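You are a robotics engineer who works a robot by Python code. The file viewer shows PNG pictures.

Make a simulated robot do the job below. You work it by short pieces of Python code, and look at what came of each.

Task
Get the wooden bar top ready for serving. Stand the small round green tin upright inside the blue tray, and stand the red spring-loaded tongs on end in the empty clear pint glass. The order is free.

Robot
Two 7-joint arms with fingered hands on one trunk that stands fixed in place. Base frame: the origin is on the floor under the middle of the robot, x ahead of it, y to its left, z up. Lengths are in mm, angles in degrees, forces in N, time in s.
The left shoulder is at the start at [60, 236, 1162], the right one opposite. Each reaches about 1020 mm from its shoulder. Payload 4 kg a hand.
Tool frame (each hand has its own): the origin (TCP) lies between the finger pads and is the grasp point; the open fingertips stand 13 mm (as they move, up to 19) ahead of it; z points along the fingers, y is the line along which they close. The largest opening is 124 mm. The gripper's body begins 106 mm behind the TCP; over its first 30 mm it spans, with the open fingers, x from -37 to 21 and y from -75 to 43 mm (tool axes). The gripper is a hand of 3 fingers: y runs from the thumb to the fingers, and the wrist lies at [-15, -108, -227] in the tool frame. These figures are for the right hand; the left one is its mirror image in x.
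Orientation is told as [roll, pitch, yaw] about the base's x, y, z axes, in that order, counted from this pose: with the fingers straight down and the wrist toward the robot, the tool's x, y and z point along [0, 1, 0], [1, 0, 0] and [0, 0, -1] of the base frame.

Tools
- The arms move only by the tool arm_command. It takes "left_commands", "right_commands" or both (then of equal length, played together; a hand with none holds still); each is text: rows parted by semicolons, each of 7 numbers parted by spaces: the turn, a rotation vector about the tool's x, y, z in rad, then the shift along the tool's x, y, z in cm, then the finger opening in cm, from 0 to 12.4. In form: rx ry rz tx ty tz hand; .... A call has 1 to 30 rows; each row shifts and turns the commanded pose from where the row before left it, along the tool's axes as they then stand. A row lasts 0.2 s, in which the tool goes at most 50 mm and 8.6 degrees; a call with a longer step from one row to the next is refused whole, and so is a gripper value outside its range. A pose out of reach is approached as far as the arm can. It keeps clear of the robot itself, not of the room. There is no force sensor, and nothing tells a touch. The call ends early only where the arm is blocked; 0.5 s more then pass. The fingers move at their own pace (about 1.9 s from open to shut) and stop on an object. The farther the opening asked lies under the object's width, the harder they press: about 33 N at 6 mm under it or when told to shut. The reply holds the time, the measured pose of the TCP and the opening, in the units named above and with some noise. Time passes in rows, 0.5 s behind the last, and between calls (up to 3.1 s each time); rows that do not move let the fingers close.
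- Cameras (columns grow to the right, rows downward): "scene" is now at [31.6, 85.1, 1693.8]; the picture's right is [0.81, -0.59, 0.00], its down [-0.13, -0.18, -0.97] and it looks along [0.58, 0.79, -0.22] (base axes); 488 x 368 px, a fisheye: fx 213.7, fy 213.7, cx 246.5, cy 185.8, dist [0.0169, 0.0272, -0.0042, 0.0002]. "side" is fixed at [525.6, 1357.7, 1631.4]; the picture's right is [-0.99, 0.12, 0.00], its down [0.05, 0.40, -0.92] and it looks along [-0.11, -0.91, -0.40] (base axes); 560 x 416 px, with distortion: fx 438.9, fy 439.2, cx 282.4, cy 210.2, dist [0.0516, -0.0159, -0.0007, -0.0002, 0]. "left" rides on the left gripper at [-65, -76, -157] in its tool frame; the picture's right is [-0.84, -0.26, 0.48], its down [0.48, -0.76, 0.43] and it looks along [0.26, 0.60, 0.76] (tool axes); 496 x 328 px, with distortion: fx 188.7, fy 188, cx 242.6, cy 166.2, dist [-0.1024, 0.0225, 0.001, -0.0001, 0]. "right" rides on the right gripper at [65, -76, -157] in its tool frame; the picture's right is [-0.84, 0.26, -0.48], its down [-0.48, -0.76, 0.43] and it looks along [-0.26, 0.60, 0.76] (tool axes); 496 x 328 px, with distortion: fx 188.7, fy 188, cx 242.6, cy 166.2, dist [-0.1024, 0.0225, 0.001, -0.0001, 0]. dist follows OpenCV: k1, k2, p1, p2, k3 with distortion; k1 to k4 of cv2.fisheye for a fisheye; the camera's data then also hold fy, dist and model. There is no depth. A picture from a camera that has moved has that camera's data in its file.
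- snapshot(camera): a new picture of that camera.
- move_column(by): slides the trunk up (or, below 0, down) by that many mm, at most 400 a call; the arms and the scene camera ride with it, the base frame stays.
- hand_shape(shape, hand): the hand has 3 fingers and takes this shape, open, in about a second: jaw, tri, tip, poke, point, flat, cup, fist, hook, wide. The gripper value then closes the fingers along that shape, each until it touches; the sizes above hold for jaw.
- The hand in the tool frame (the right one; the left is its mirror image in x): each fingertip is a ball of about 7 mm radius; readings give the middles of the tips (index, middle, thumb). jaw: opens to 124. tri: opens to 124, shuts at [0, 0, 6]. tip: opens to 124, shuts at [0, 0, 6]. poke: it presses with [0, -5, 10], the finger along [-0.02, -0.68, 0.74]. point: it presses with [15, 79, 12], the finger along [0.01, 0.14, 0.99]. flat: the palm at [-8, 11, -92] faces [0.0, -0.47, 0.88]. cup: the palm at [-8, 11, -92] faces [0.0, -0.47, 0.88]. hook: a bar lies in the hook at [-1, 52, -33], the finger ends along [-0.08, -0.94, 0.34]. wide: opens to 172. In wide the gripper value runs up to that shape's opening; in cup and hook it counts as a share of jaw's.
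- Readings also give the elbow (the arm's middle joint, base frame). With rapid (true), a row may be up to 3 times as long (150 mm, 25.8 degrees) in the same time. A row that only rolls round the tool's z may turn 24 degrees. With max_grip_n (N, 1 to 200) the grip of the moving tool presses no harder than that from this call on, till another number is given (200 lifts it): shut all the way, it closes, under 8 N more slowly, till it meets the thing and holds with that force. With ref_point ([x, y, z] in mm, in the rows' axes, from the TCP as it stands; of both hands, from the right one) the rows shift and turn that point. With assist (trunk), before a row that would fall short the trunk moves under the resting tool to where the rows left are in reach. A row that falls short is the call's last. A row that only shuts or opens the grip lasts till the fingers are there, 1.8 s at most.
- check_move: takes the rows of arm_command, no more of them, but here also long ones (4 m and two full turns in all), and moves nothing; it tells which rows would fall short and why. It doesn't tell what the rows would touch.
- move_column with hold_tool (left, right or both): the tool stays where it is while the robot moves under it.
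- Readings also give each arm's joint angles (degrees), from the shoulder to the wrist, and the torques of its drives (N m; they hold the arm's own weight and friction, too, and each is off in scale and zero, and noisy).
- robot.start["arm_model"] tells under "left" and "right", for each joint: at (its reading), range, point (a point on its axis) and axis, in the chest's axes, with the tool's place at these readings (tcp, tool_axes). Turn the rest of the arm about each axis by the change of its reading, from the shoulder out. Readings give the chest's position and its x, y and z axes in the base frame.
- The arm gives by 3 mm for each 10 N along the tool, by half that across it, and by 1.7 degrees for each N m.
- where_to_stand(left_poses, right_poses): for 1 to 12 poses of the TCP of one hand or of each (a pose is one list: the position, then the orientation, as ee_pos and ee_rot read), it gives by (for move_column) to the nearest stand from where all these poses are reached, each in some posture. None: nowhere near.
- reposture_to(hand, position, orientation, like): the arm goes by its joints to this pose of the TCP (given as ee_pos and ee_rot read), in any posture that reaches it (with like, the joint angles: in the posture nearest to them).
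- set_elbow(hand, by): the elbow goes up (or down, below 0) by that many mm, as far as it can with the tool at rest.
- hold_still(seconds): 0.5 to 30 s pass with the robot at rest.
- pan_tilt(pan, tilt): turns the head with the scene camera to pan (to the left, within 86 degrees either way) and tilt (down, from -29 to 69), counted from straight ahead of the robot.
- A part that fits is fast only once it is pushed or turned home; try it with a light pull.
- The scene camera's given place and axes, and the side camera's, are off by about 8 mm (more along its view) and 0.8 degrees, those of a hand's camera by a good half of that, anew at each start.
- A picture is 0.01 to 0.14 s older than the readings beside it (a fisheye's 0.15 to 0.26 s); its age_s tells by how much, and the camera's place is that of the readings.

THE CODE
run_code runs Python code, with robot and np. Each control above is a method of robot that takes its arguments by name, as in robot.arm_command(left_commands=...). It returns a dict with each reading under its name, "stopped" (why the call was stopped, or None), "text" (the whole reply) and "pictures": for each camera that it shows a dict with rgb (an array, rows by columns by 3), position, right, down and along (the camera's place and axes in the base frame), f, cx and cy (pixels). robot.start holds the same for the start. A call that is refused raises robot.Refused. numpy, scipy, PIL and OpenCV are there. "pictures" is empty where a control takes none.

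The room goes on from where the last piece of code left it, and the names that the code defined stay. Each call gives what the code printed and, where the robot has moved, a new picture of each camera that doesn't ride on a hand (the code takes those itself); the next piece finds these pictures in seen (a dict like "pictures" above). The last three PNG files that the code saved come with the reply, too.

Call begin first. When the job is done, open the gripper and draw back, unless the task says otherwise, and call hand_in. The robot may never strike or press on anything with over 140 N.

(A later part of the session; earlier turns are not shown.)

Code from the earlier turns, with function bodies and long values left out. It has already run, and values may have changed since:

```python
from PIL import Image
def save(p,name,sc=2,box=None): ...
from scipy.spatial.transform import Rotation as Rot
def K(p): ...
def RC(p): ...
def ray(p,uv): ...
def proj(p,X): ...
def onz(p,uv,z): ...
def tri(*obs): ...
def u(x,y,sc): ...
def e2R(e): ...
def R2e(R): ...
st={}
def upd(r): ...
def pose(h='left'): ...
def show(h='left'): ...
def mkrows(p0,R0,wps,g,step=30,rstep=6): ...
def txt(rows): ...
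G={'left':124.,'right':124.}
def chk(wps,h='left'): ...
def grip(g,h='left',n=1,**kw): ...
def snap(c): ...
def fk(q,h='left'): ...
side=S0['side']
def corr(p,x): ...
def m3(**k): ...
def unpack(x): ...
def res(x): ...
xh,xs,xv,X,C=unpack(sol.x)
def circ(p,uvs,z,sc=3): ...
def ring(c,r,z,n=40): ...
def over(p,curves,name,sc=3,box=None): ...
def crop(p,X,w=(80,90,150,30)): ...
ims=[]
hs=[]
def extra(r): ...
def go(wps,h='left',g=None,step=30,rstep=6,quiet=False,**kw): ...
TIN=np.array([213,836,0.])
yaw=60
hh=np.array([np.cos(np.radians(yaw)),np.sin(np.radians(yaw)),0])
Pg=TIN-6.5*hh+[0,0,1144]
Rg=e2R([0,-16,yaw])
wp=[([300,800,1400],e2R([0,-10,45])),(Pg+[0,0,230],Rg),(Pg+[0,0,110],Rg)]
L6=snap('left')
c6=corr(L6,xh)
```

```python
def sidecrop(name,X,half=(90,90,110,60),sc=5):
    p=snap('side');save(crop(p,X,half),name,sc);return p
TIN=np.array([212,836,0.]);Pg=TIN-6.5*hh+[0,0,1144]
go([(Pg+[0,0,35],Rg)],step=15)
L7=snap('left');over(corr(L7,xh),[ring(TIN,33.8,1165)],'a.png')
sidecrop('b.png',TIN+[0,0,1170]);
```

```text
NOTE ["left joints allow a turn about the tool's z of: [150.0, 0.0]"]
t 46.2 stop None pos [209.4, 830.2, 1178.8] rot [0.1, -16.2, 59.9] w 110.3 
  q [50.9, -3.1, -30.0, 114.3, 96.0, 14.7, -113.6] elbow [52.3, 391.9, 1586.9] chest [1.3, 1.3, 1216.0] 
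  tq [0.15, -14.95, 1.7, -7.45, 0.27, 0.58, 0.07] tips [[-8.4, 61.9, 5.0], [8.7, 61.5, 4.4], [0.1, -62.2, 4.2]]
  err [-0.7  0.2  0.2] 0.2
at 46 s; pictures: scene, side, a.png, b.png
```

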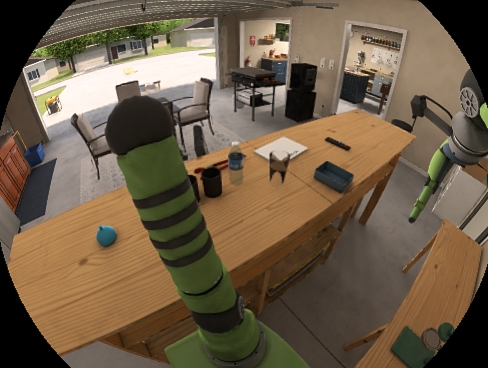

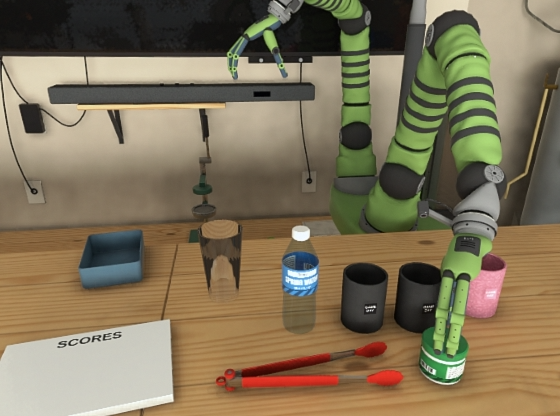

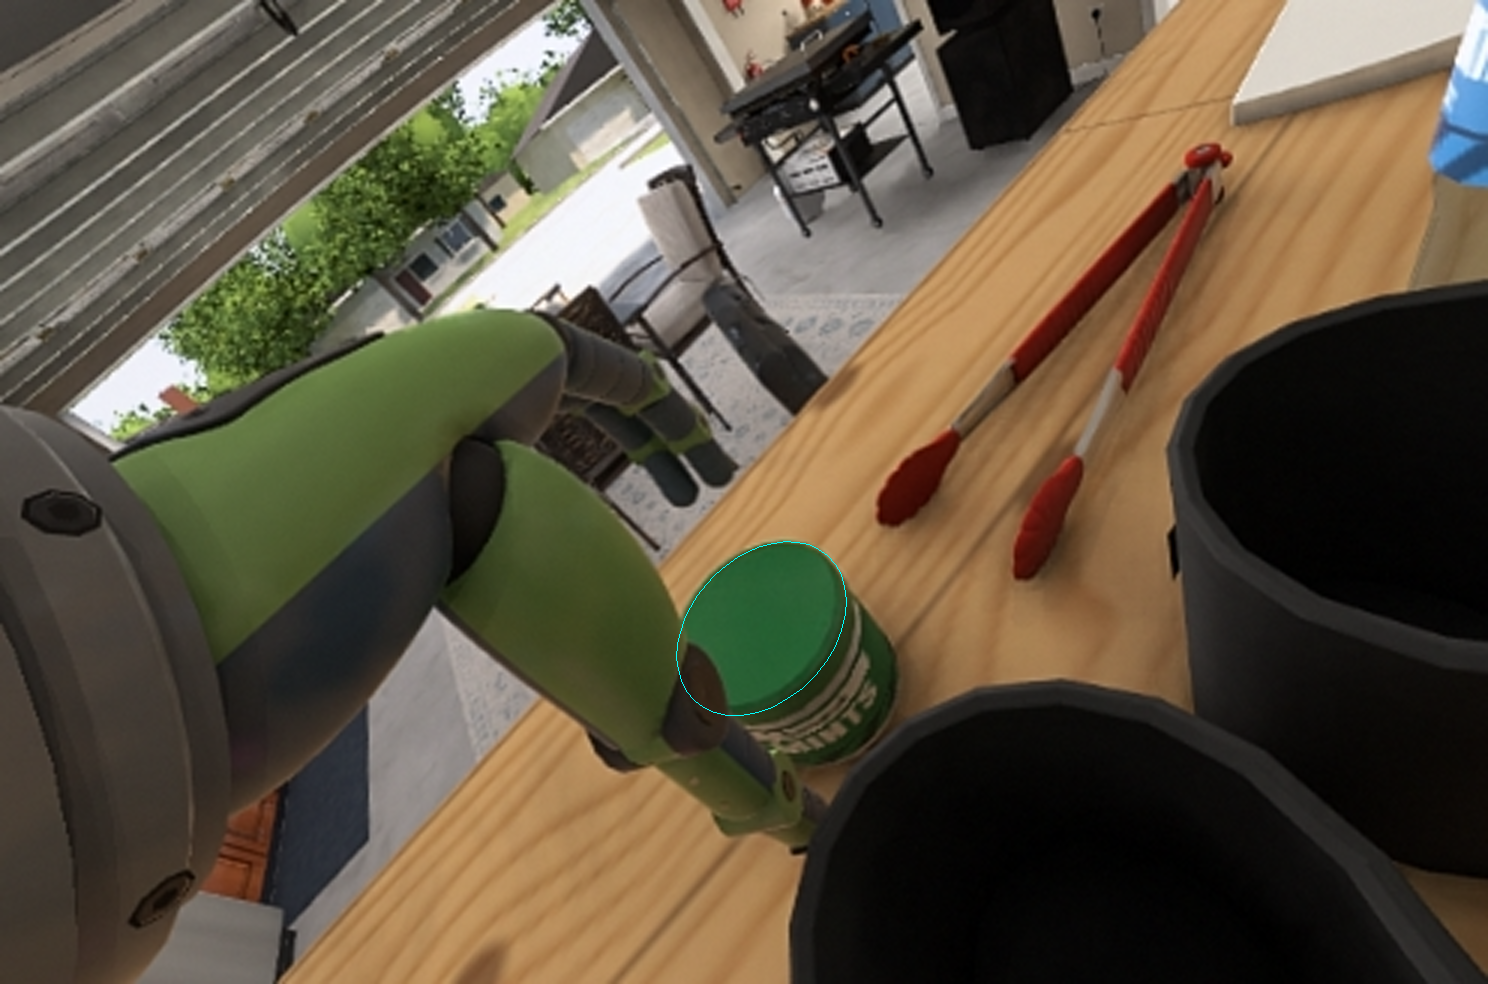

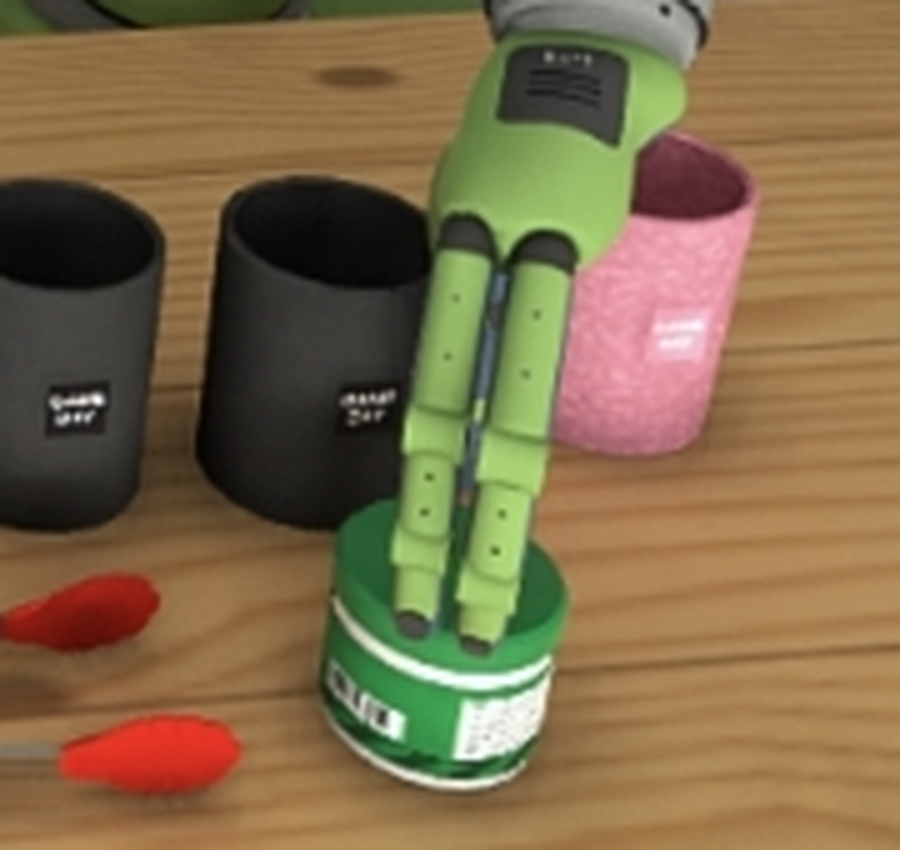

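```python
go([(Pg,Rg)],step=10)
grip(92)
ims=[snap('left')['rgb'][100:320,170:350]];sd=[crop(snap('side'),TIN+[0,0,1150],(60,60,70,50))]
grip(0,max_grip_n=15);upd(robot.hold_still(seconds=0.5));show()
L8=snap('left');ims.append(L8['rgb'][100:320,170:350]);sd.append(crop(snap('side'),TIN+[0,0,1150],(60,60,70,50)))
save(np.hstack(ims),'a.png',4);save(np.hstack(sd),'b.png',6)
```

```text
NOTE ["left joints allow a turn about the tool's z of: [200.0, 0.0]"]
t 47.5 stop None pos [209.4, 829.0, 1145.9] rot [-0.1, -15.7, 60.1] w 110.3 
  q [51.6, 0.3, -30.7, 116.1, 110.3, 17.2, -127.3] elbow [63.1, 410.4, 1576.0] chest [1.3, 1.3, 1216.0] 
  tq [0.24, -15.75, 1.18, -6.96, 0.25, 0.75, 0.08] tips [[-8.4, 61.9, 5.0], [8.7, 61.5, 4.4], [0.1, -62.2, 4.2]]
  err [-0.7  1.4 -1.9] 0.3
t 48.8 stop None pos [208.9, 829.0, 1145.8] rot [-0.1, -15.7, 60.1] w 91.8 
  q [51.7, 0.3, -30.7, 116.1, 110.3, 17.4, -127.3] elbow [67.5, 411.7, 1577.8] chest [1.3, 1.3, 1216.0] 
  tq [-0.31, -16.44, 1.56, -6.86, 0.25, 0.72, 0.07] tips [[-8.1, 52.8, 5.3], [8.8, 52.7, 5.3], [-0.5, -52.5, 3.3]]
t 50.1 stop None pos [207.8, 828.5, 1144.1] rot [-0.1, -15.7, 60.1] w 83.5 
  q [51.7, 0.3, -30.7, 116.1, 110.3, 17.4, -127.4] elbow [70.2, 410.7, 1576.9] chest [1.3, 1.4, 1216.0] 
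  tq [-0.23, -16.18, 1.44, -7.05, 0.18, 0.74, 0.14] tips [[-8.1, 45.1, 5.0], [8.8, 45.3, 4.3], [0.8, -43.3, 7.4]]
t 50.6 stop None pos [207.9, 828.5, 1144.3] rot [-0.1, -15.7, 60.1] w 82.1 
  q [51.7, 0.3, -30.7, 116.1, 110.3, 17.4, -127.4] elbow [70.2, 410.7, 1576.9] chest [1.3, 1.4, 1216.0] 
  tq [-0.2, -16.54, 1.5, -6.96, 0.21, 0.74, 0.09] tips [[-8.1, 45.1, 5.0], [8.8, 45.3, 4.3], [1.3, -44.7, 7.1]]
at 51 s; pictures: scene, side, a.png, b.png
```

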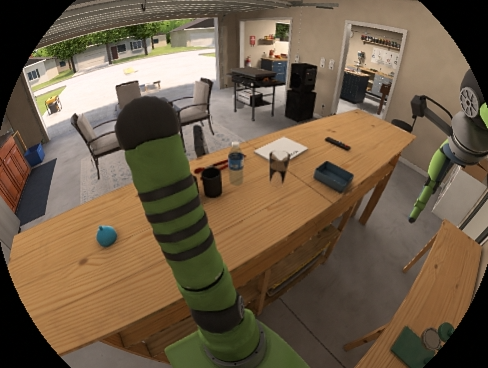

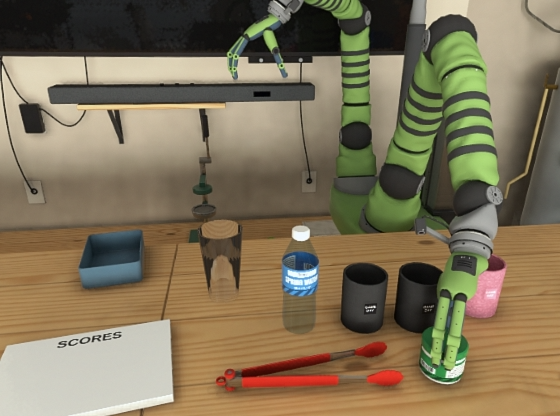

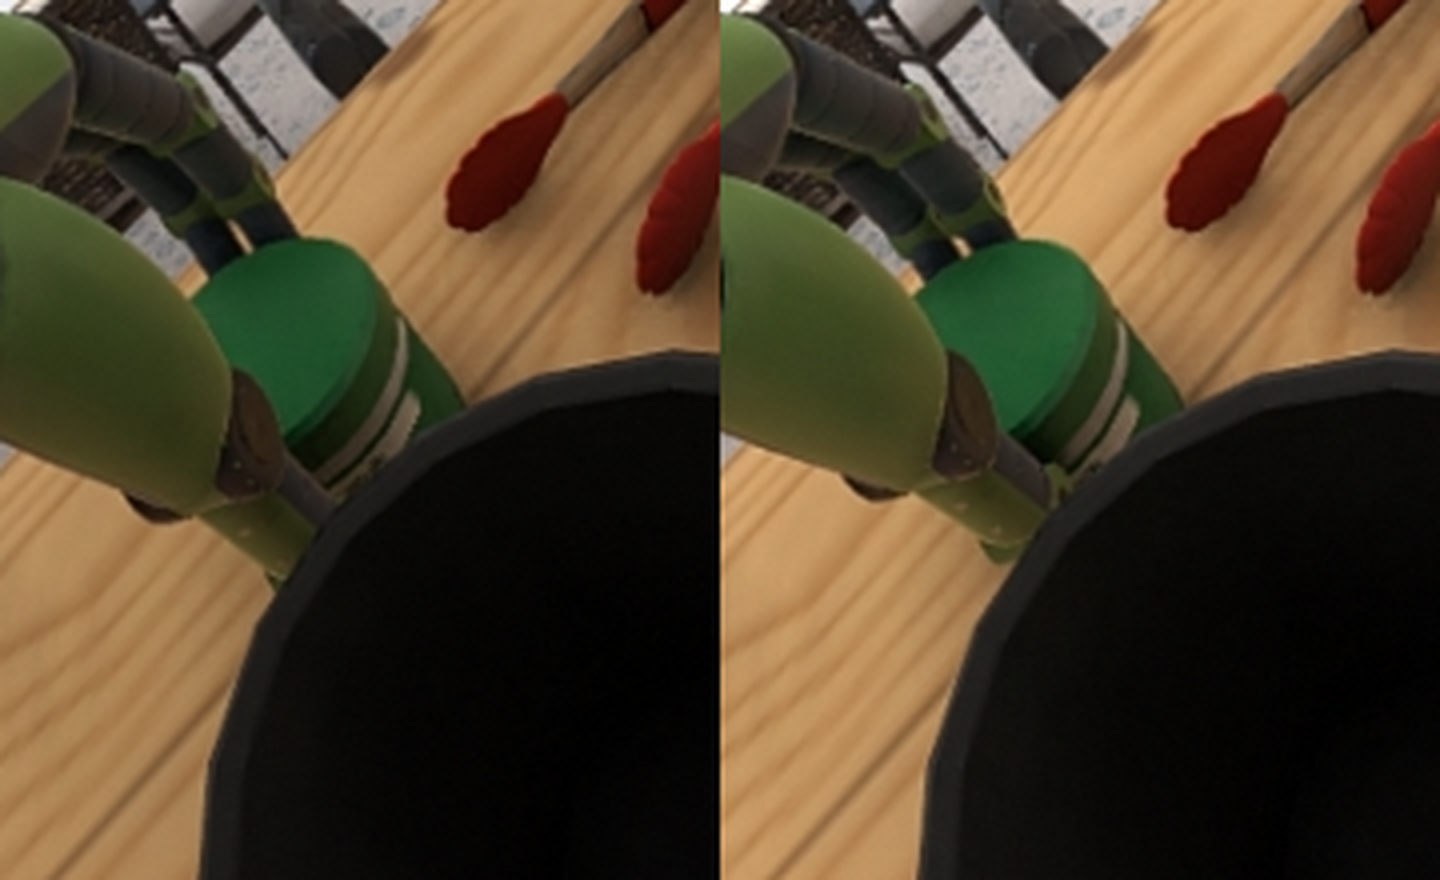

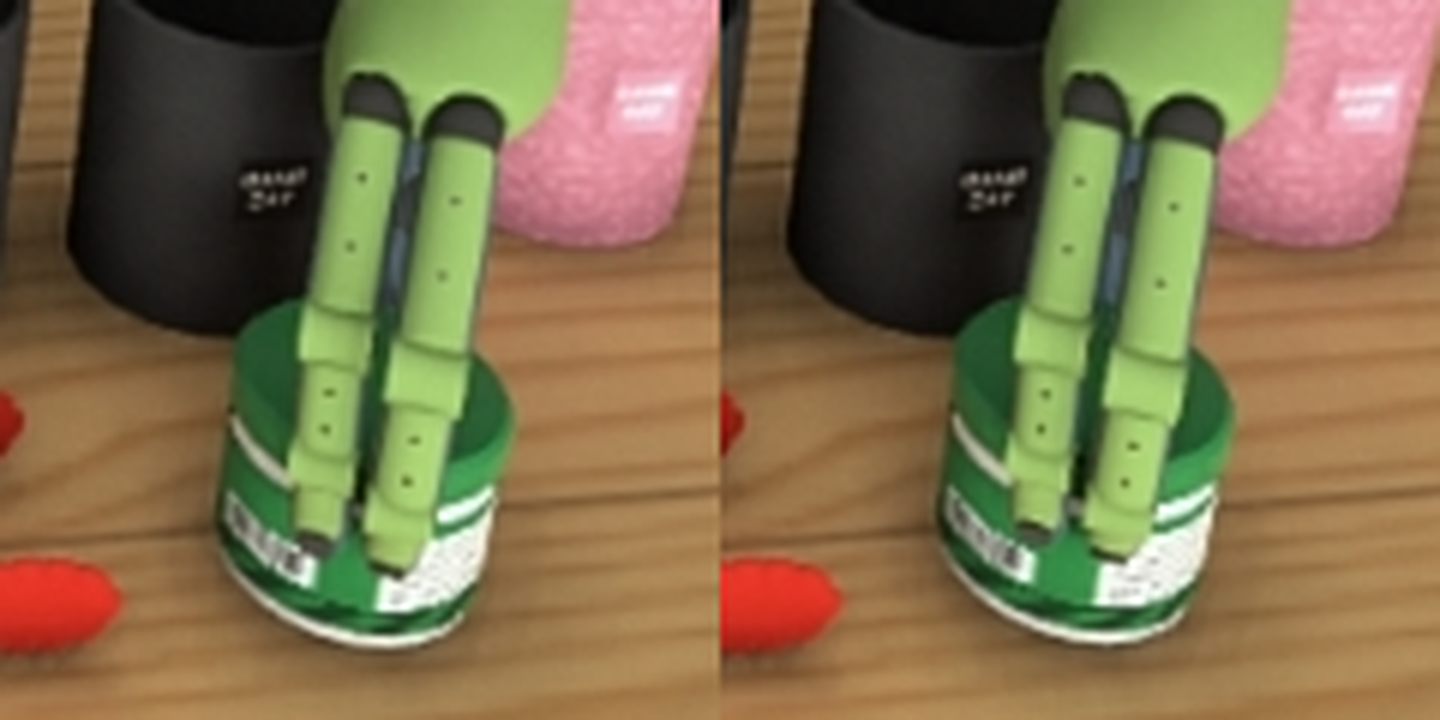

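```python
Pgrasp,Rgrasp=pose()
go([(Pgrasp+[0,0,25],Rgrasp)],step=8)
upd(robot.hold_still(seconds=0.7));show()
L9=snap('left')
save(np.hstack([L8['rgb'][100:320,170:350],L9['rgb'][100:320,170:350]]),'a.png',4)
sidecrop('b.png',TIN+[0,0,1160],(60,60,70,50),6);
```

```text
NOTE ["left joints allow a turn about the tool's z of: [150.0, 0.0]"]
t 51.9 stop None pos [208.1, 829.7, 1169.1] rot [-0.1, -15.7, 60.1] w 82.0 
  q [51.0, -2.3, -30.3, 114.8, 99.3, 15.0, -116.6] elbow [55.3, 394.3, 1583.2] chest [1.3, 1.3, 1216.0] 
  tq [-0.08, -15.9, 1.62, -7.57, 0.15, 0.69, 0.14] tips [[-8.1, 45.1, 5.0], [8.8, 45.3, 4.3], [0.3, -43.8, 7.7]]
  err [-0.2 -1.2  0.2] 0.0
t 52.6 stop None pos [208.1, 829.8, 1169.0] rot [-0.1, -15.7, 60.1] w 75.8 
  q [51.0, -2.3, -30.3, 114.8, 99.3, 15.0, -116.7] elbow [55.3, 394.3, 1583.2] chest [1.3, 1.3, 1216.0] 
  tq [-0.11, -15.76, 1.84, -7.32, 0.26, 0.6, 0.07] tips [[-8.1, 45.1, 5.0], [8.8, 45.3, 4.3], [-0.8, -43.9, 5.9]]
at 53 s; pictures: scene, side, a.png, b.png
```

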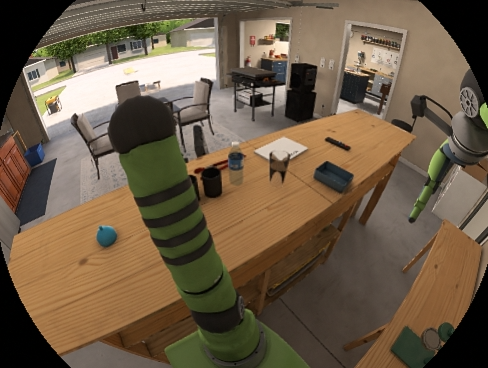

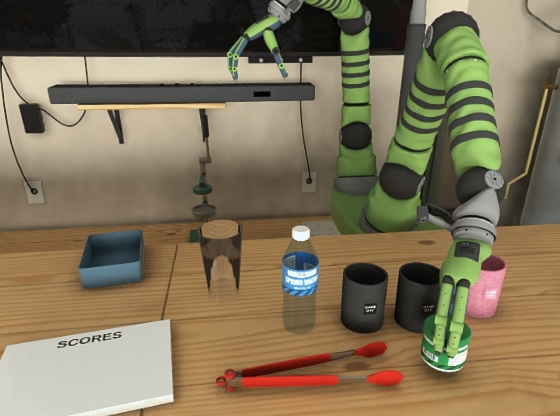

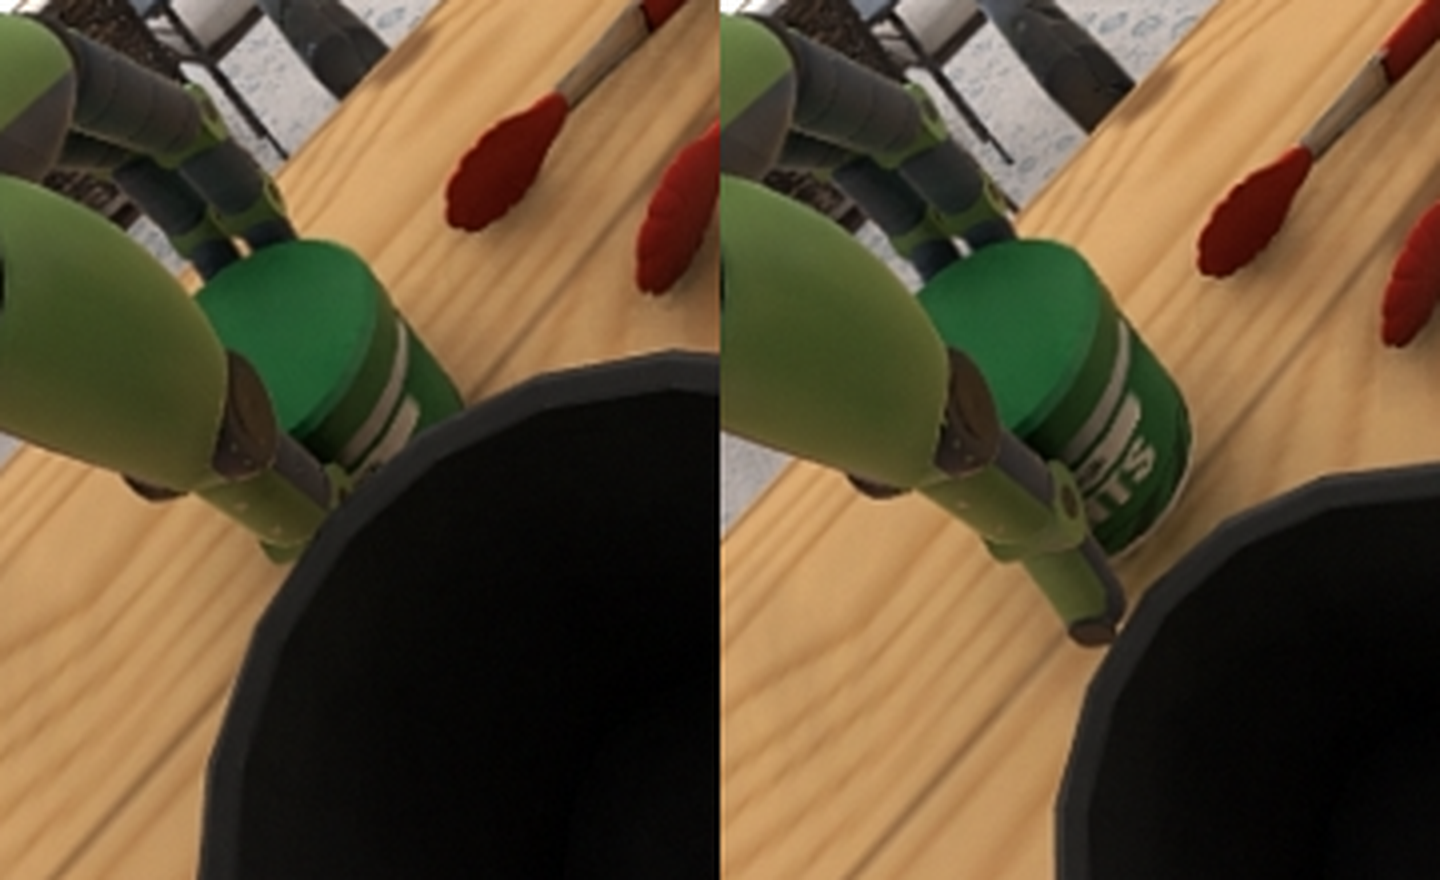

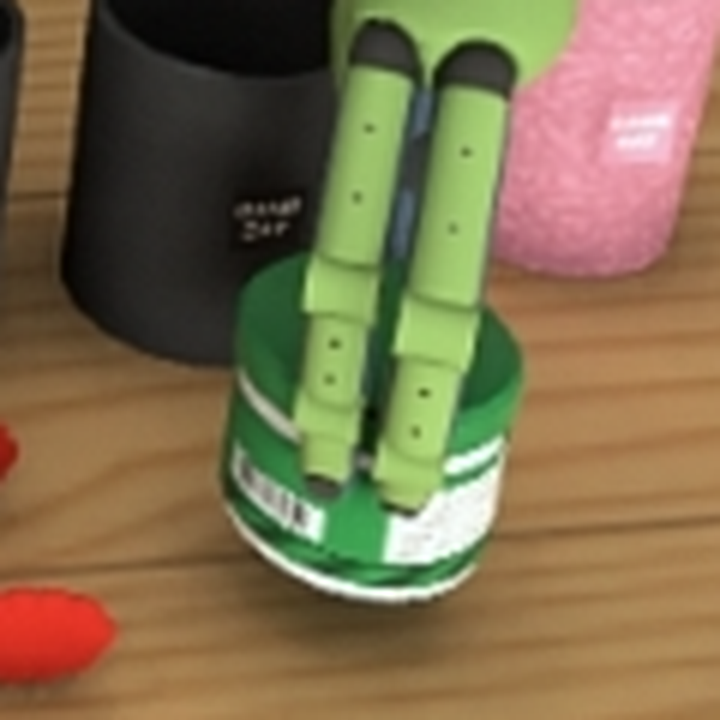

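```python
tinT=Rgrasp.T@(np.array([212,836,1109.])-Pgrasp);print(tinT)
go([([208,829,1400],Rgrasp)],step=25)
TRAY=np.array([792,450,0.]);Rp=e2R([0,-15.7,72]);Pp=TRAY+[0,0,1112]-Rp@tinT;print(Pp)
wp=[([Pp[0]-60,Pp[1]+40,1400],Rp),(Pp+[0,0,110],Rp)]
chk(wp+[(Pp,Rp)])
L10=snap('left');save(np.hstack([L9['rgb'][100:320,170:350],L10['rgb'][100:320,170:350]]),'a.png',4)
```

```text
[ 0.2 -1.3 36.3]
NOTE ["left joints allow a turn about the tool's z of: [100.0, -130.0]"]
t 55.2 stop None pos [205.8, 829.2, 1401.0] rot [-0.1, -15.6, 60.1] w 8.7 
  q [72.1, -13.2, -6.2, 91.7, 21.5, 33.5, -34.4] elbow [37.1, 326.3, 1607.2] chest [1.2, 1.1, 1216.0] 
  tq [-0.04, -14.93, 1.91, -8.78, 0.39, -0.75, 0.08] tips [[-8.8, 14.0, 5.5], [9.1, 15.1, 5.2], [0.4, -8.0, 7.1]]
  err [ 2.2 -0.2 -1. ] 0.1
[ 789.6  441.8 1147.3]
21 every row is in reach
left fingertips at the last pose, as now bent (base frame): [[804.0, 453.0, 1147.0], [788.0, 459.0, 1147.0], [791.0, 439.0, 1140.0]]
at 55 s; pictures: scene, side, a.png
```

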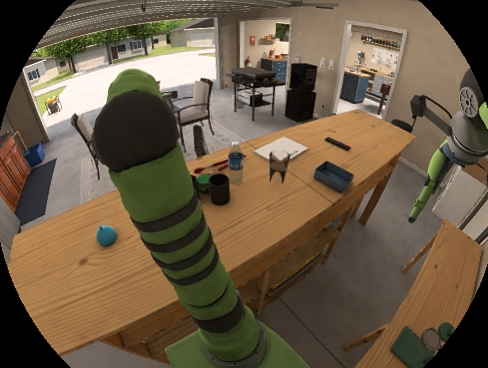

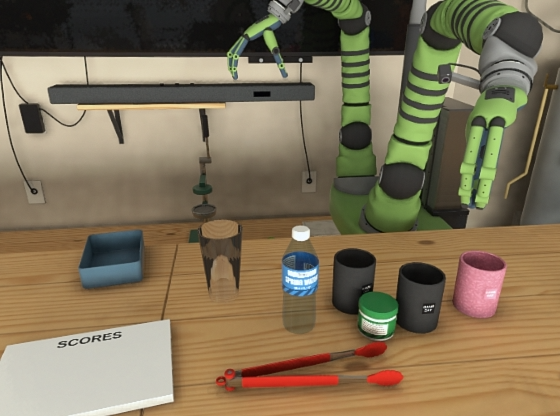

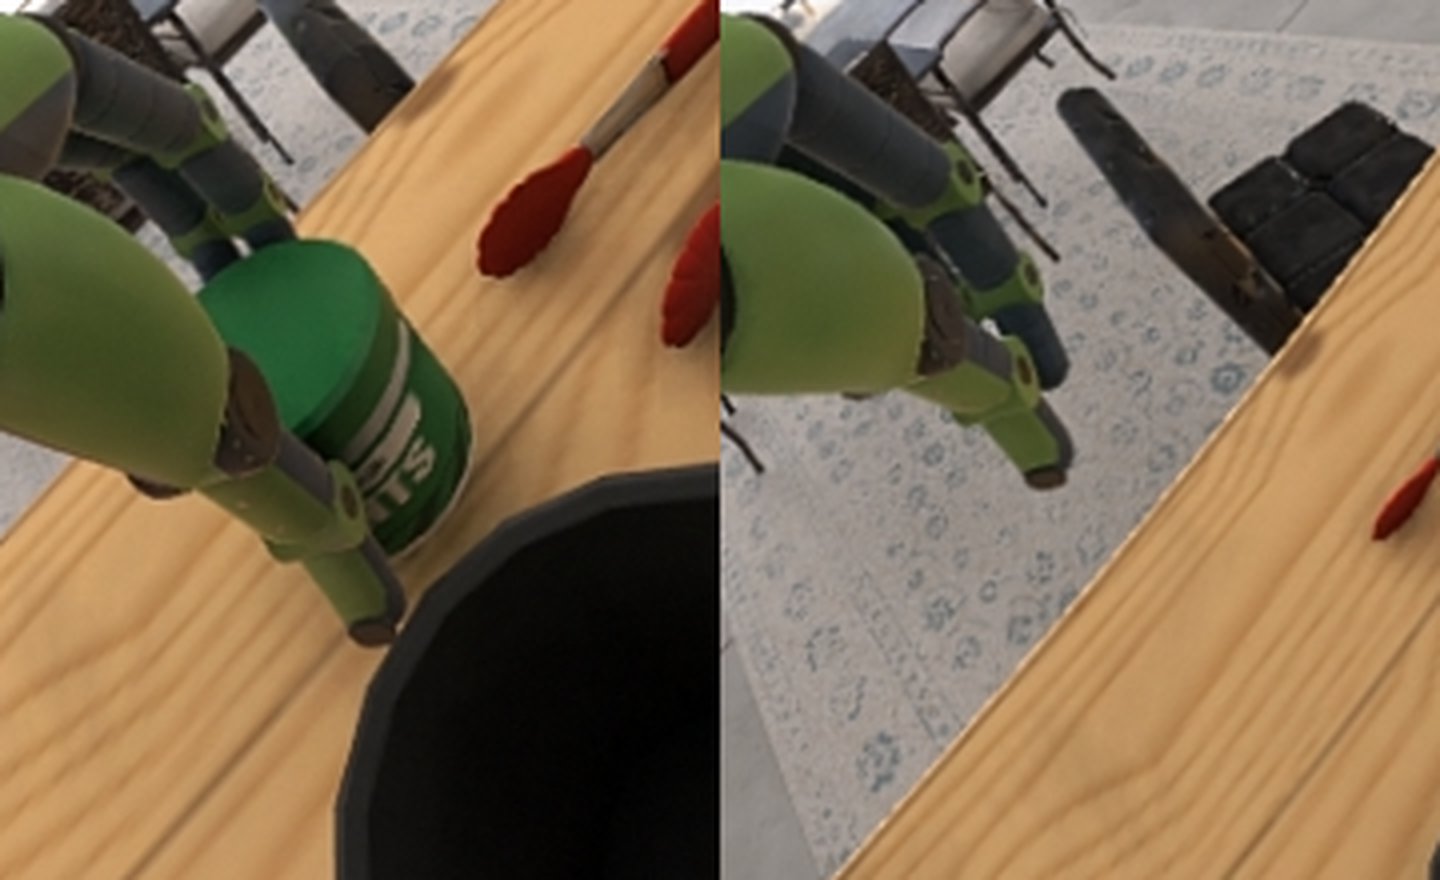

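```python
print(st['text'])
grip(124)
go([([230,780,1400],e2R([0,0,80]))],step=25)
upd(robot.hold_still(seconds=0.5))
L11=snap('left');S11=snap('side')
c11=corr(L11,xh)
over(c11,[ring((201.7,710),39.3,1210),ring((299.7,700.4),39,1210),[[283.8,860.6,1123.5]],[[285.6,793.5,1124.]],[[416.8,701.3,1303.6]]],'a.png')
save(np.vstack([side['rgb'][220:400,260:520],S11['rgb'][220:400,260:520]]),'b.png',4)
```

```text
time: 55.2
left_ee_pos: [205.8, 829.2, 1401.0]
left_ee_rot: [-0.1, -15.6, 60.1]
left_grip_width: 8.7
left_shape: jaw
left_fingertips: [[-8.8, 14.0, 5.5], [9.1, 15.1, 5.2], [0.4, -8.0, 7.1]]
left_joint angles: [72.1, -13.2, -6.2, 91.7, 21.5, 33.5, -34.4]
left_joint torques: [-0.04, -14.93, 1.91, -8.78, 0.39, -0.75, 0.08]
left_elbow: [37.1, 326.3, 1607.2]
right_ee_pos: [435.8, 66.8, 1476.9]
right_ee_rot: [0.0, 0.0, -0.1]
right_grip_width: 123.5
right_shape: jaw
right_fingertips: [[8.1, 68.8, 5.4], [-8.8, 69.7, 5.5], [0.0, -69.4, 2.1]]
right_joint angles: [-84.7, 16.7, -34.1, 83.9, -32.2, 74.3, 52.6]
right_joint torques: [-2.05, -9.08, 1.73, -6.32, -0.35, -0.33, 0.22]
right_elbow: [91.7, -227.3, 1614.7]
left joints allow a turn about the tool's z of: [100.0, -130.0]
trunk travel left (down, up): [-580.0, 10.0]
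chest position: [1.2, 1.1, 1216.0]
chest axes: [[1.0, 0.0, -0.0005], [0.0, 1.0, -0.0013], [0.0005, 0.0013, 1.0]]
head pan, tilt: [54.9, 39.9]
t 60.5 stop None pos [205.9, 828.9, 1401.1] rot [-0.1, -15.7, 60.1] w 119.0 
  q [72.1, -13.3, -6.2, 91.7, 21.6, 33.5, -34.4] elbow [37.1, 326.3, 1607.2] chest [1.2, 1.1, 1216.0] 
  tq [0.14, -15.3, 1.94, -8.61, 0.31, -0.73, 0.09] tips [[-8.3, 68.8, 5.0], [9.9, 68.6, 4.7], [-0.4, -69.3, 1.9]]
NOTE ["left joints allow a turn about the tool's z of: [110.0, -90.0]"]
t 62.3 stop None pos [232.6, 780.5, 1401.0] rot [-0.1, 0.0, 80.4] w 119.0 
  q [91.6, -12.8, 20.9, 85.6, -9.3, 50.9, 12.4] elbow [75.5, 320.2, 1606.7] chest [1.4, 1.0, 1216.1] 
  tq [-1.07, -15.45, 1.2, -8.32, -0.09, -0.67, 0.03] tips [[-8.3, 68.8, 5.0], [9.9, 68.6, 4.7], [-0.4, -69.3, 1.9]]
  err [-2.6 -0.5 -1. ] 0.4
at 63 s; pictures: scene, side, a.png, b.png
```

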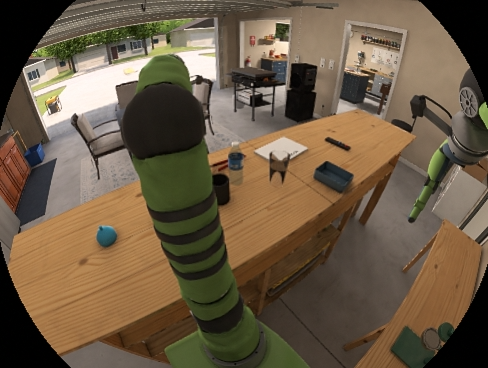

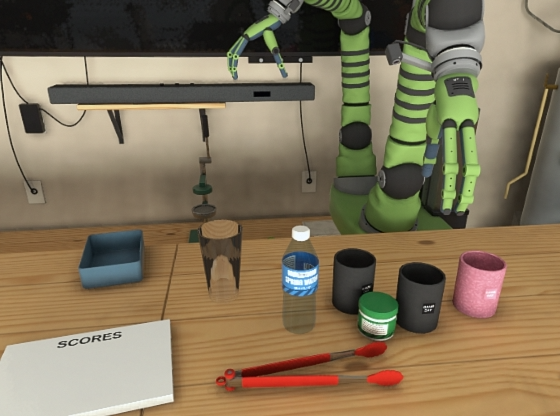

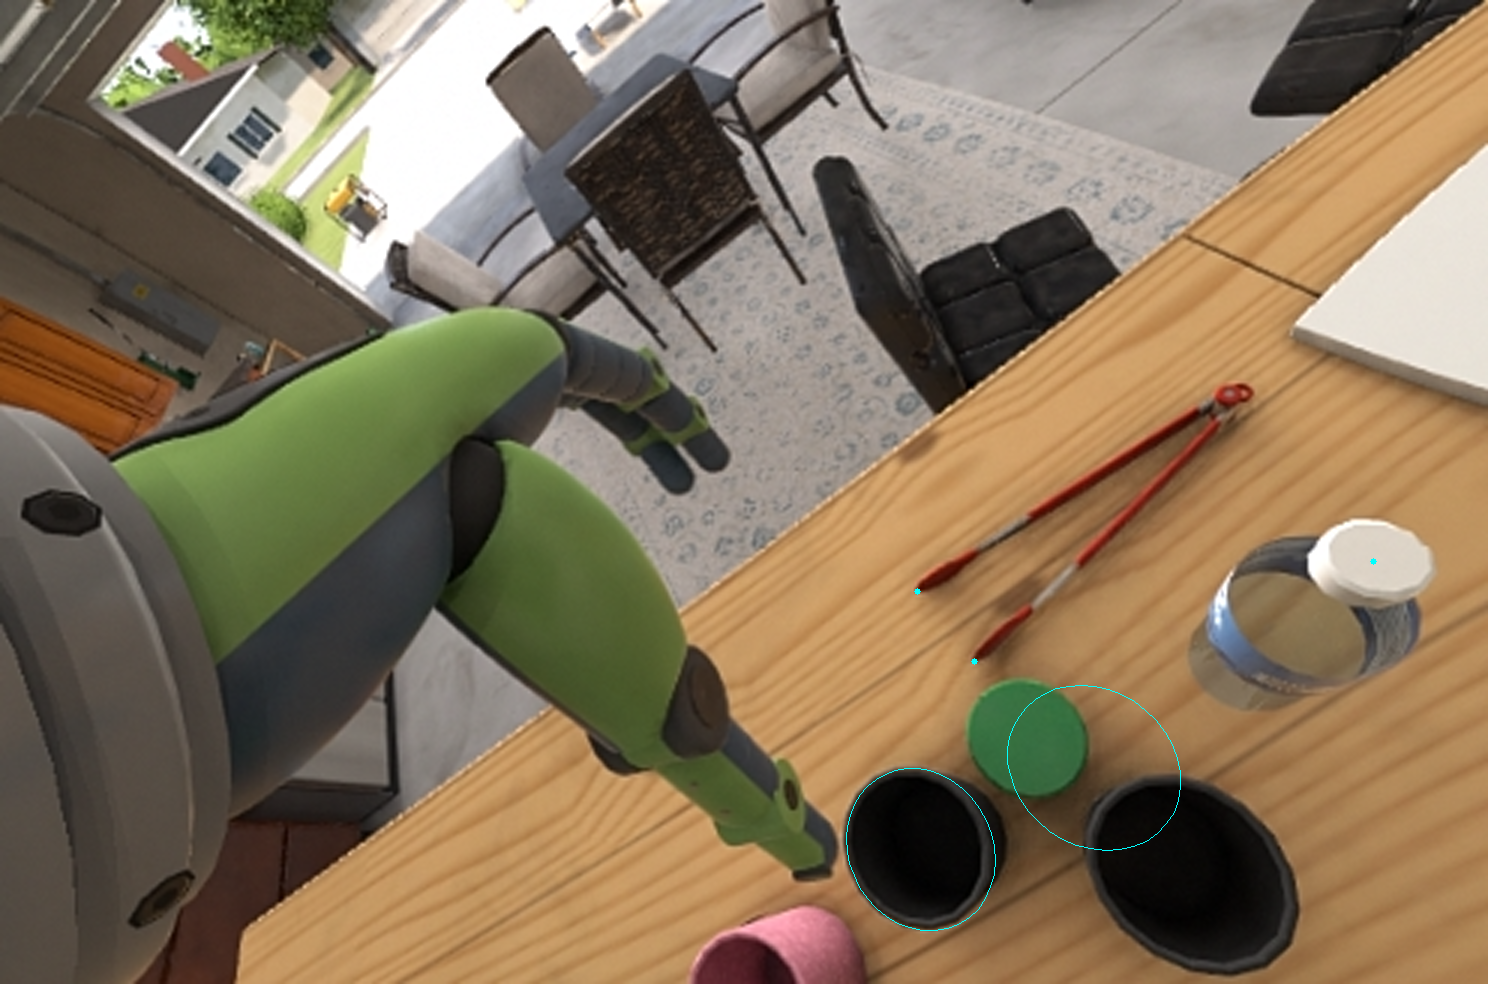

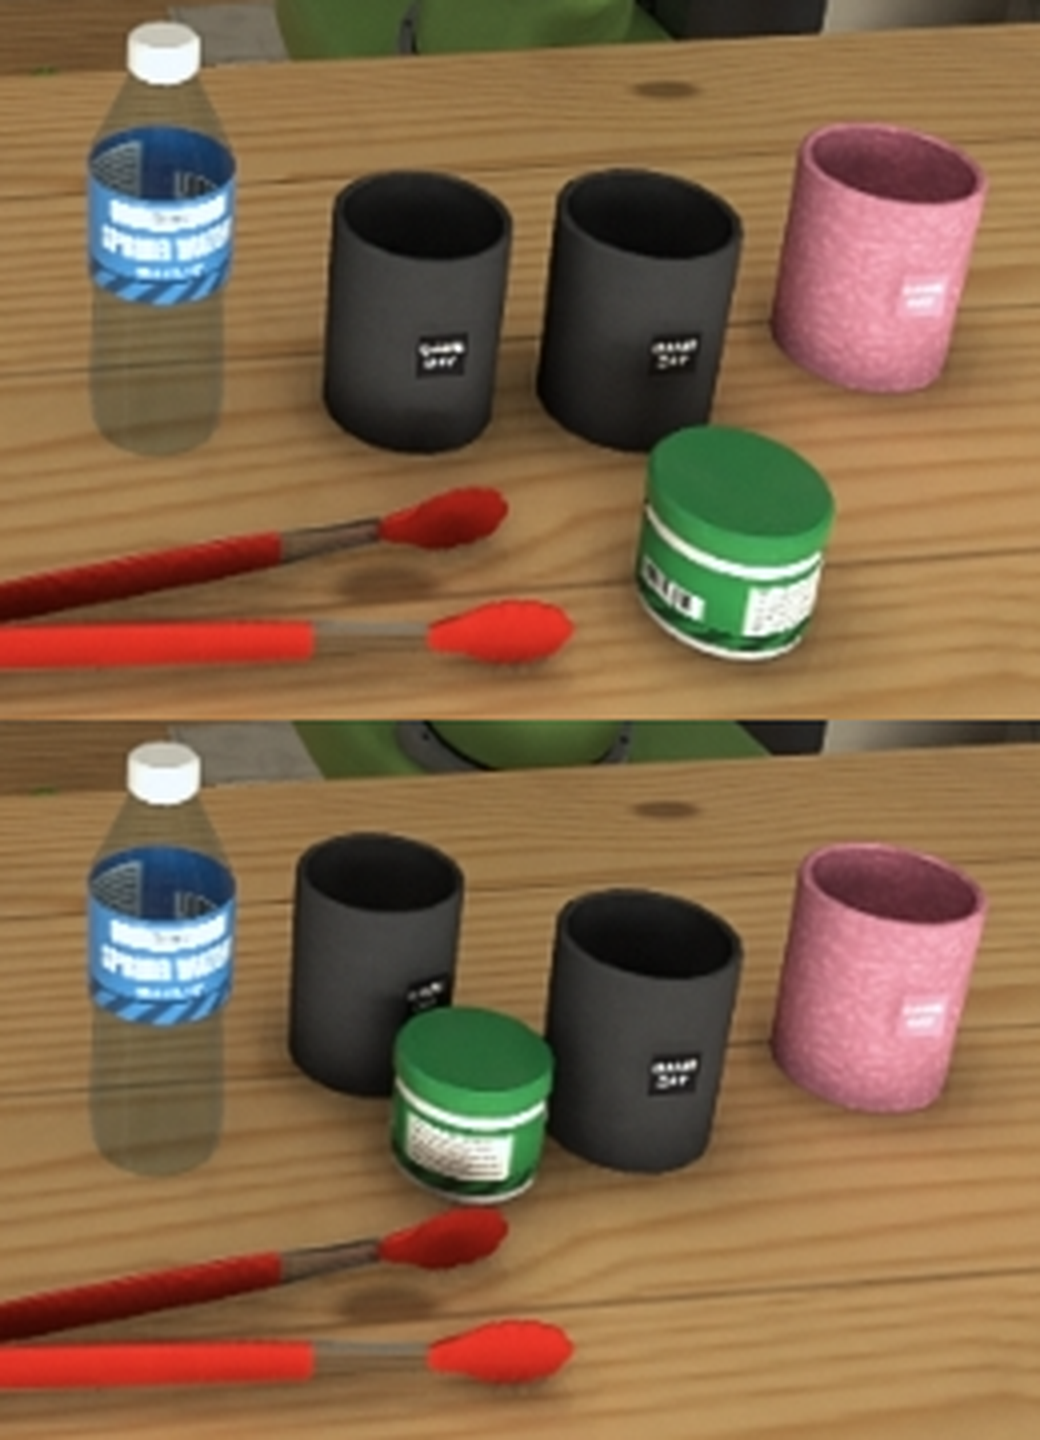

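```python
print('tin',circ(c11,[(968,735),(1025,679),(1088,742),(1032,797),(985,694),(1072,780)],1165))
print('cup2',circ(c11,[(1087,835),(1165,776),(1299,905),(1230,972),(1255,815),(1125,920)],1210))
cs=corr(side,xs)
print(onz(cs,(260+471/4,220+(1048-720)/4),1165),onz(cs,(260+379/4,220+(871-720)/4),1210),onz(cs,(260+424/4,220+214/4),1210))
# label azimuth on cup2, before and now
def az(c,uv,r=39):
    o,d=ray(cs,uv);a=d[:2]@d[:2];b=2*d[:2]@(o[:2]-c);cc=(o[:2]-c)@(o[:2]-c)-r*r
    t=(-b-np.sqrt(b*b-4*a*cc))/2/a;P=o+t*d;return np.degrees(np.arctan2(P[1]-c[1],P[0]-c[0])),P[2]
print(az(np.array([299.7,700.4]),u(260*4+441,220*4+355,4)))
c2=circ(c11,[(1087,835),(1165,776),(1299,905),(1230,972),(1255,815),(1125,920)],1210)[0][:2]
print(az(c2,u(260*4+428,220*4+997-720,4)))
save(np.hstack([L8['rgb'][140:280,200:310],L9['rgb'][140:280,200:310]]),'a.png',7)
```

```text
tin (array([282.9, 731.2,  33.3]), array([ 0. ,  0.5,  0.1,  0.5, -0.5, -0.6]))
cup2 (array([305.1, 646.2,  38.5]), array([ 1.6, -0.7,  0.5,  0.6, -0.3, -1.7]))
[ 282.1  728.4 1165. ] [ 303.9  648.4 1210. ] [ 299.5  704.9 1210. ]
(np.float64(90.26744724760054), np.float64(1160.9911967857624))
(np.float64(117.22549235020234), np.float64(1161.127933554155))
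at 63 s; pictures: a.png
```

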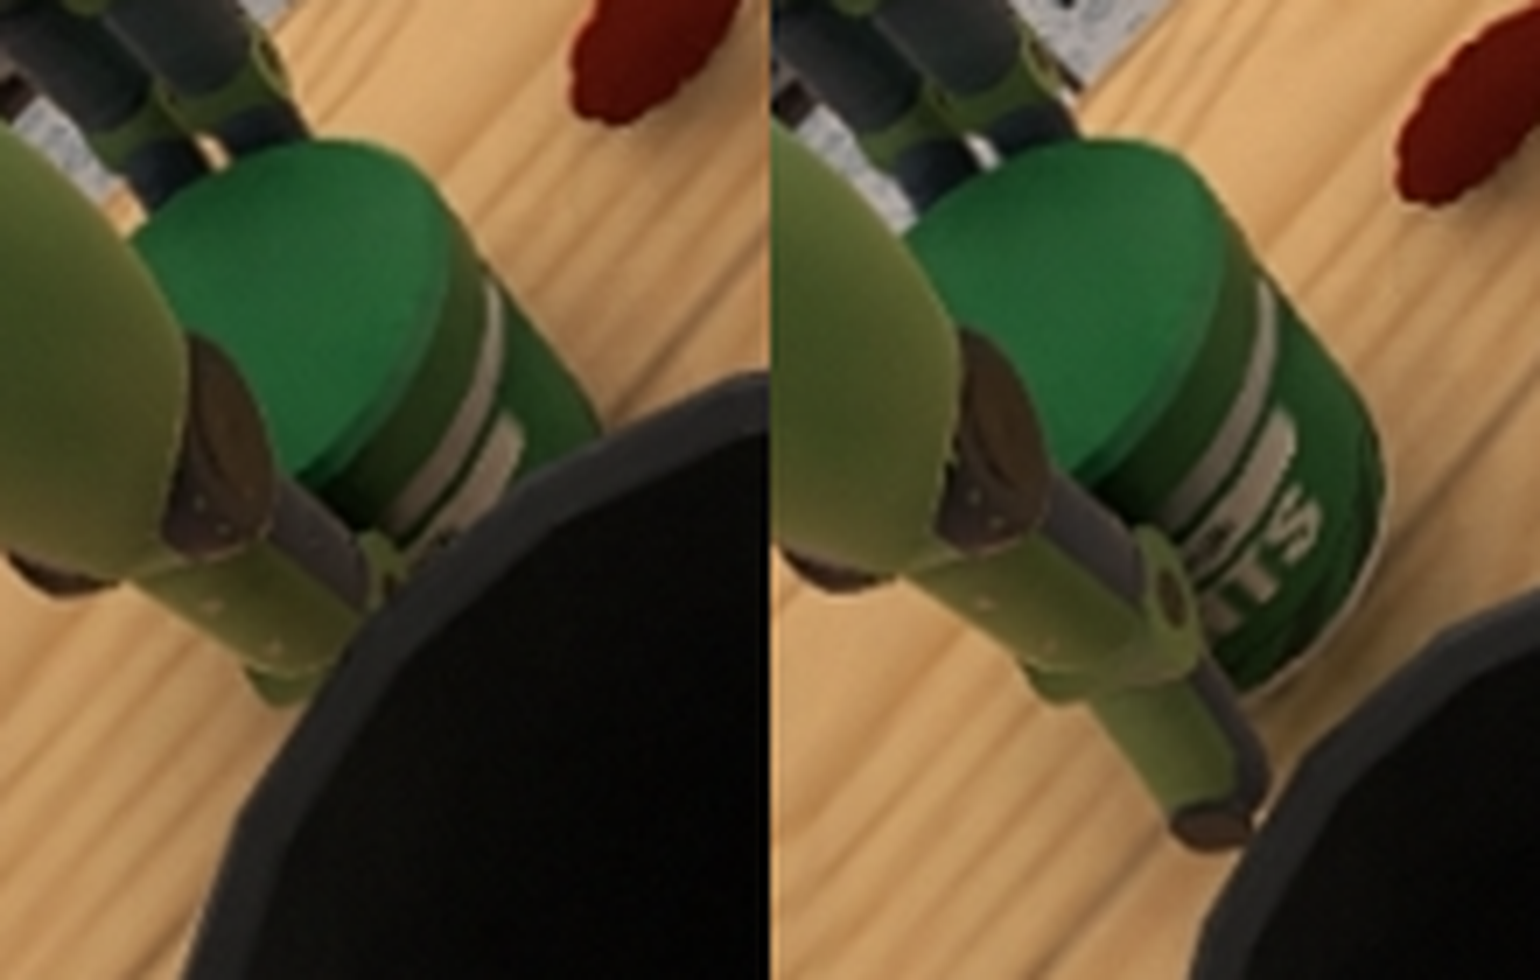

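```python
OBS={'bottle':[((417,701),33,1109,1245),((417,701),24,1245,1275),((417,701),15,1275,1305)],
     'glass':[((553,588),43,1109,1258)],'cup1':[((202,710),40,1109,1211)],'cup2':[((305,647),40,1109,1211)],
     'pink':[((70,680),40,1109,1211)],'tin':[((283,730),34,1109,1165)]}
def dcyl(P,c,r,z0,z1):
    dr=np.maximum(np.linalg.norm(P[:,:2]-np.array(c),axis=1)-r,0);dz=np.maximum(np.maximum(P[:,2]-z1,z0-P[:,2]),0);return np.hypot(dr,dz)
def seg(a,b,n=25): return np.linspace(a,b,n)
def clear(p=None,R=None,elbow=None,pr=True):
    if p is None: p,R=pose()
    if elbow is None: elbow=fk(st['left_joint angles'])[2][3]
    T=lambda v:np.array(p)+R@np.array(v,float)
    W=T([15,-108,-227])
    parts={'wrist':(seg(W,T([15,-60,-163])),40),'palm':(seg(T([8,-45,-140]),T([3,25,-95])),26),'cam':(seg(T([-65,-76,-157]),T([-72,-92,-178])),22),
           'thumb':(seg(T([0,-30,-95]),T([0,-35,-50])),16),'fore':(seg(W,elbow),45)}
    out=[]
    for n,(P,r) in parts.items():
        for o,cs_ in OBS.items():
            out.append((round(float(min(dcyl(P,*c).min() for c in cs_)-r)),n,o))
    out.sort()
    if pr: print('  clear',out[:4])
    return out
HINGE=np.array([544.2,834.9,0]);ax=np.array([284.7-544.2,827-834.9,0]);ax/=np.linalg.norm(ax)
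def Rtong(roll,tilt,yaw=91.7): return e2R([0,0,yaw])@Rot.from_euler('y',roll,degrees=True).as_matrix()@Rot.from_euler('x',-tilt,degrees=True).as_matrix()
Rt_=Rtong(17,3);print(np.round(Rt_,2).tolist(),R2e(Rt_))
yh=np.array([np.cos(np.radians(91.7)),np.sin(np.radians(91.7)),0])
Pt=HINGE+90*ax-3.5*yh+[0,0,1126];print(Pt)
clear(Pt,Rt_,np.array([200,430,1530.]))
chk([(Pt+[0,0,270],Rt_),(Pt,Rt_)])
```

```text
[[-0.96, -0.01, -0.29], [-0.03, 1.0, 0.04], [0.29, 0.05, -0.95]] [17.  -2.9 90.8]
[ 454.3  828.7 1126. ]
  clear [(29, 'fore', 'bottle'), (29, 'wrist', 'bottle'), (47, 'palm', 'bottle'), (56, 'thumb', 'bottle')]
11 every row is in reach
left fingertips at the last pose, as now bent (base frame): [[460.0, 896.0, 1121.0], [443.0, 895.0, 1126.0], [454.0, 758.0, 1119.0]]
at 63 s; pictures: scene, side
```

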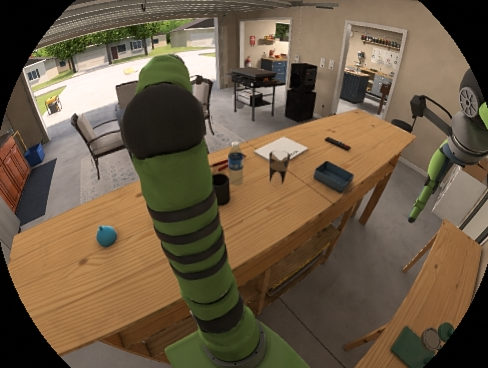

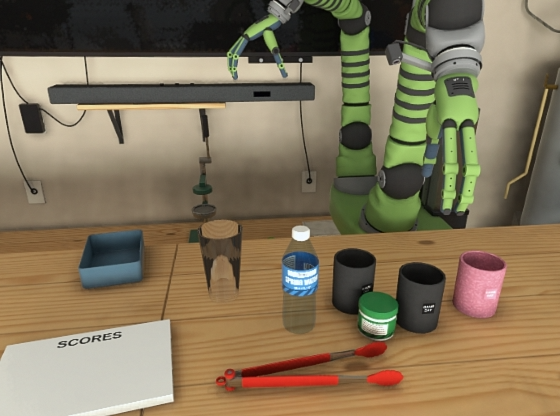

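```python
go([(Pt+[0,0,270],Rt_)],g=74,step=30)
go([(Pt+[0,0,110],Rt_)],step=25);clear()
clear(Pt,Rt_,fk(st['left_joint angles'])[2][3]+[10,20,-30])
L12=snap('left');c12=corr(L12,xh)
over(c12,[[[283.8,860.6,1123.5]],[[285.6,793.5,1124.]],[[544.2,834.9,1137]],seg(HINGE+[0,0,1124],HINGE+260*ax+[0,0,1124]),[HINGE+90*ax+[0,0,1124]]],'a.png')
save(snap('side'),'b.png',2.5)
```

```text
NOTE ["left joints allow a turn about the tool's z of: [50.0, -10.0]"]
t 64.9 stop None pos [452.8, 827.8, 1394.0] rot [17.1, -2.7, 90.6] w 73.5 
  q [49.5, 32.3, 41.3, 33.0, -84.9, 96.1, 42.5] elbow [234.5, 500.1, 1462.0] chest [1.4, 1.8, 1217.0] 
  tq [-5.08, -27.49, 3.78, -4.8, -0.86, -0.4, 0.06] tips [[-8.0, 43.9, 4.1], [9.5, 43.8, 4.8], [0.2, -45.0, 4.9]]
  err [1.5 0.9 2. ] 0.3
NOTE ["left joints allow a turn about the tool's z of: [100.0, -50.0]"]
t 67.4 stop None pos [454.1, 826.3, 1236.9] rot [17.1, -2.7, 90.5] w 73.8 
  q [64.4, 29.5, 43.3, 65.0, -81.0, 82.1, 65.4] elbow [181.4, 526.4, 1465.0] chest [1.4, 2.0, 1217.0] 
  tq [-3.53, -28.34, 5.78, -6.05, -0.78, -0.09, 0.04] tips [[-8.0, 43.9, 4.1], [9.5, 43.8, 4.8], [0.2, -45.0, 4.9]]
  err [ 0.2  2.4 -0.9] 0.4
  clear [(63, 'thumb', 'bottle'), (78, 'wrist', 'bottle'), (84, 'palm', 'bottle'), (107, 'fore', 'bottle')]
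  clear [(14, 'fore', 'bottle'), (29, 'wrist', 'bottle'), (47, 'palm', 'bottle'), (56, 'thumb', 'bottle')]
at 67 s; pictures: scene, side, a.png, b.png
```

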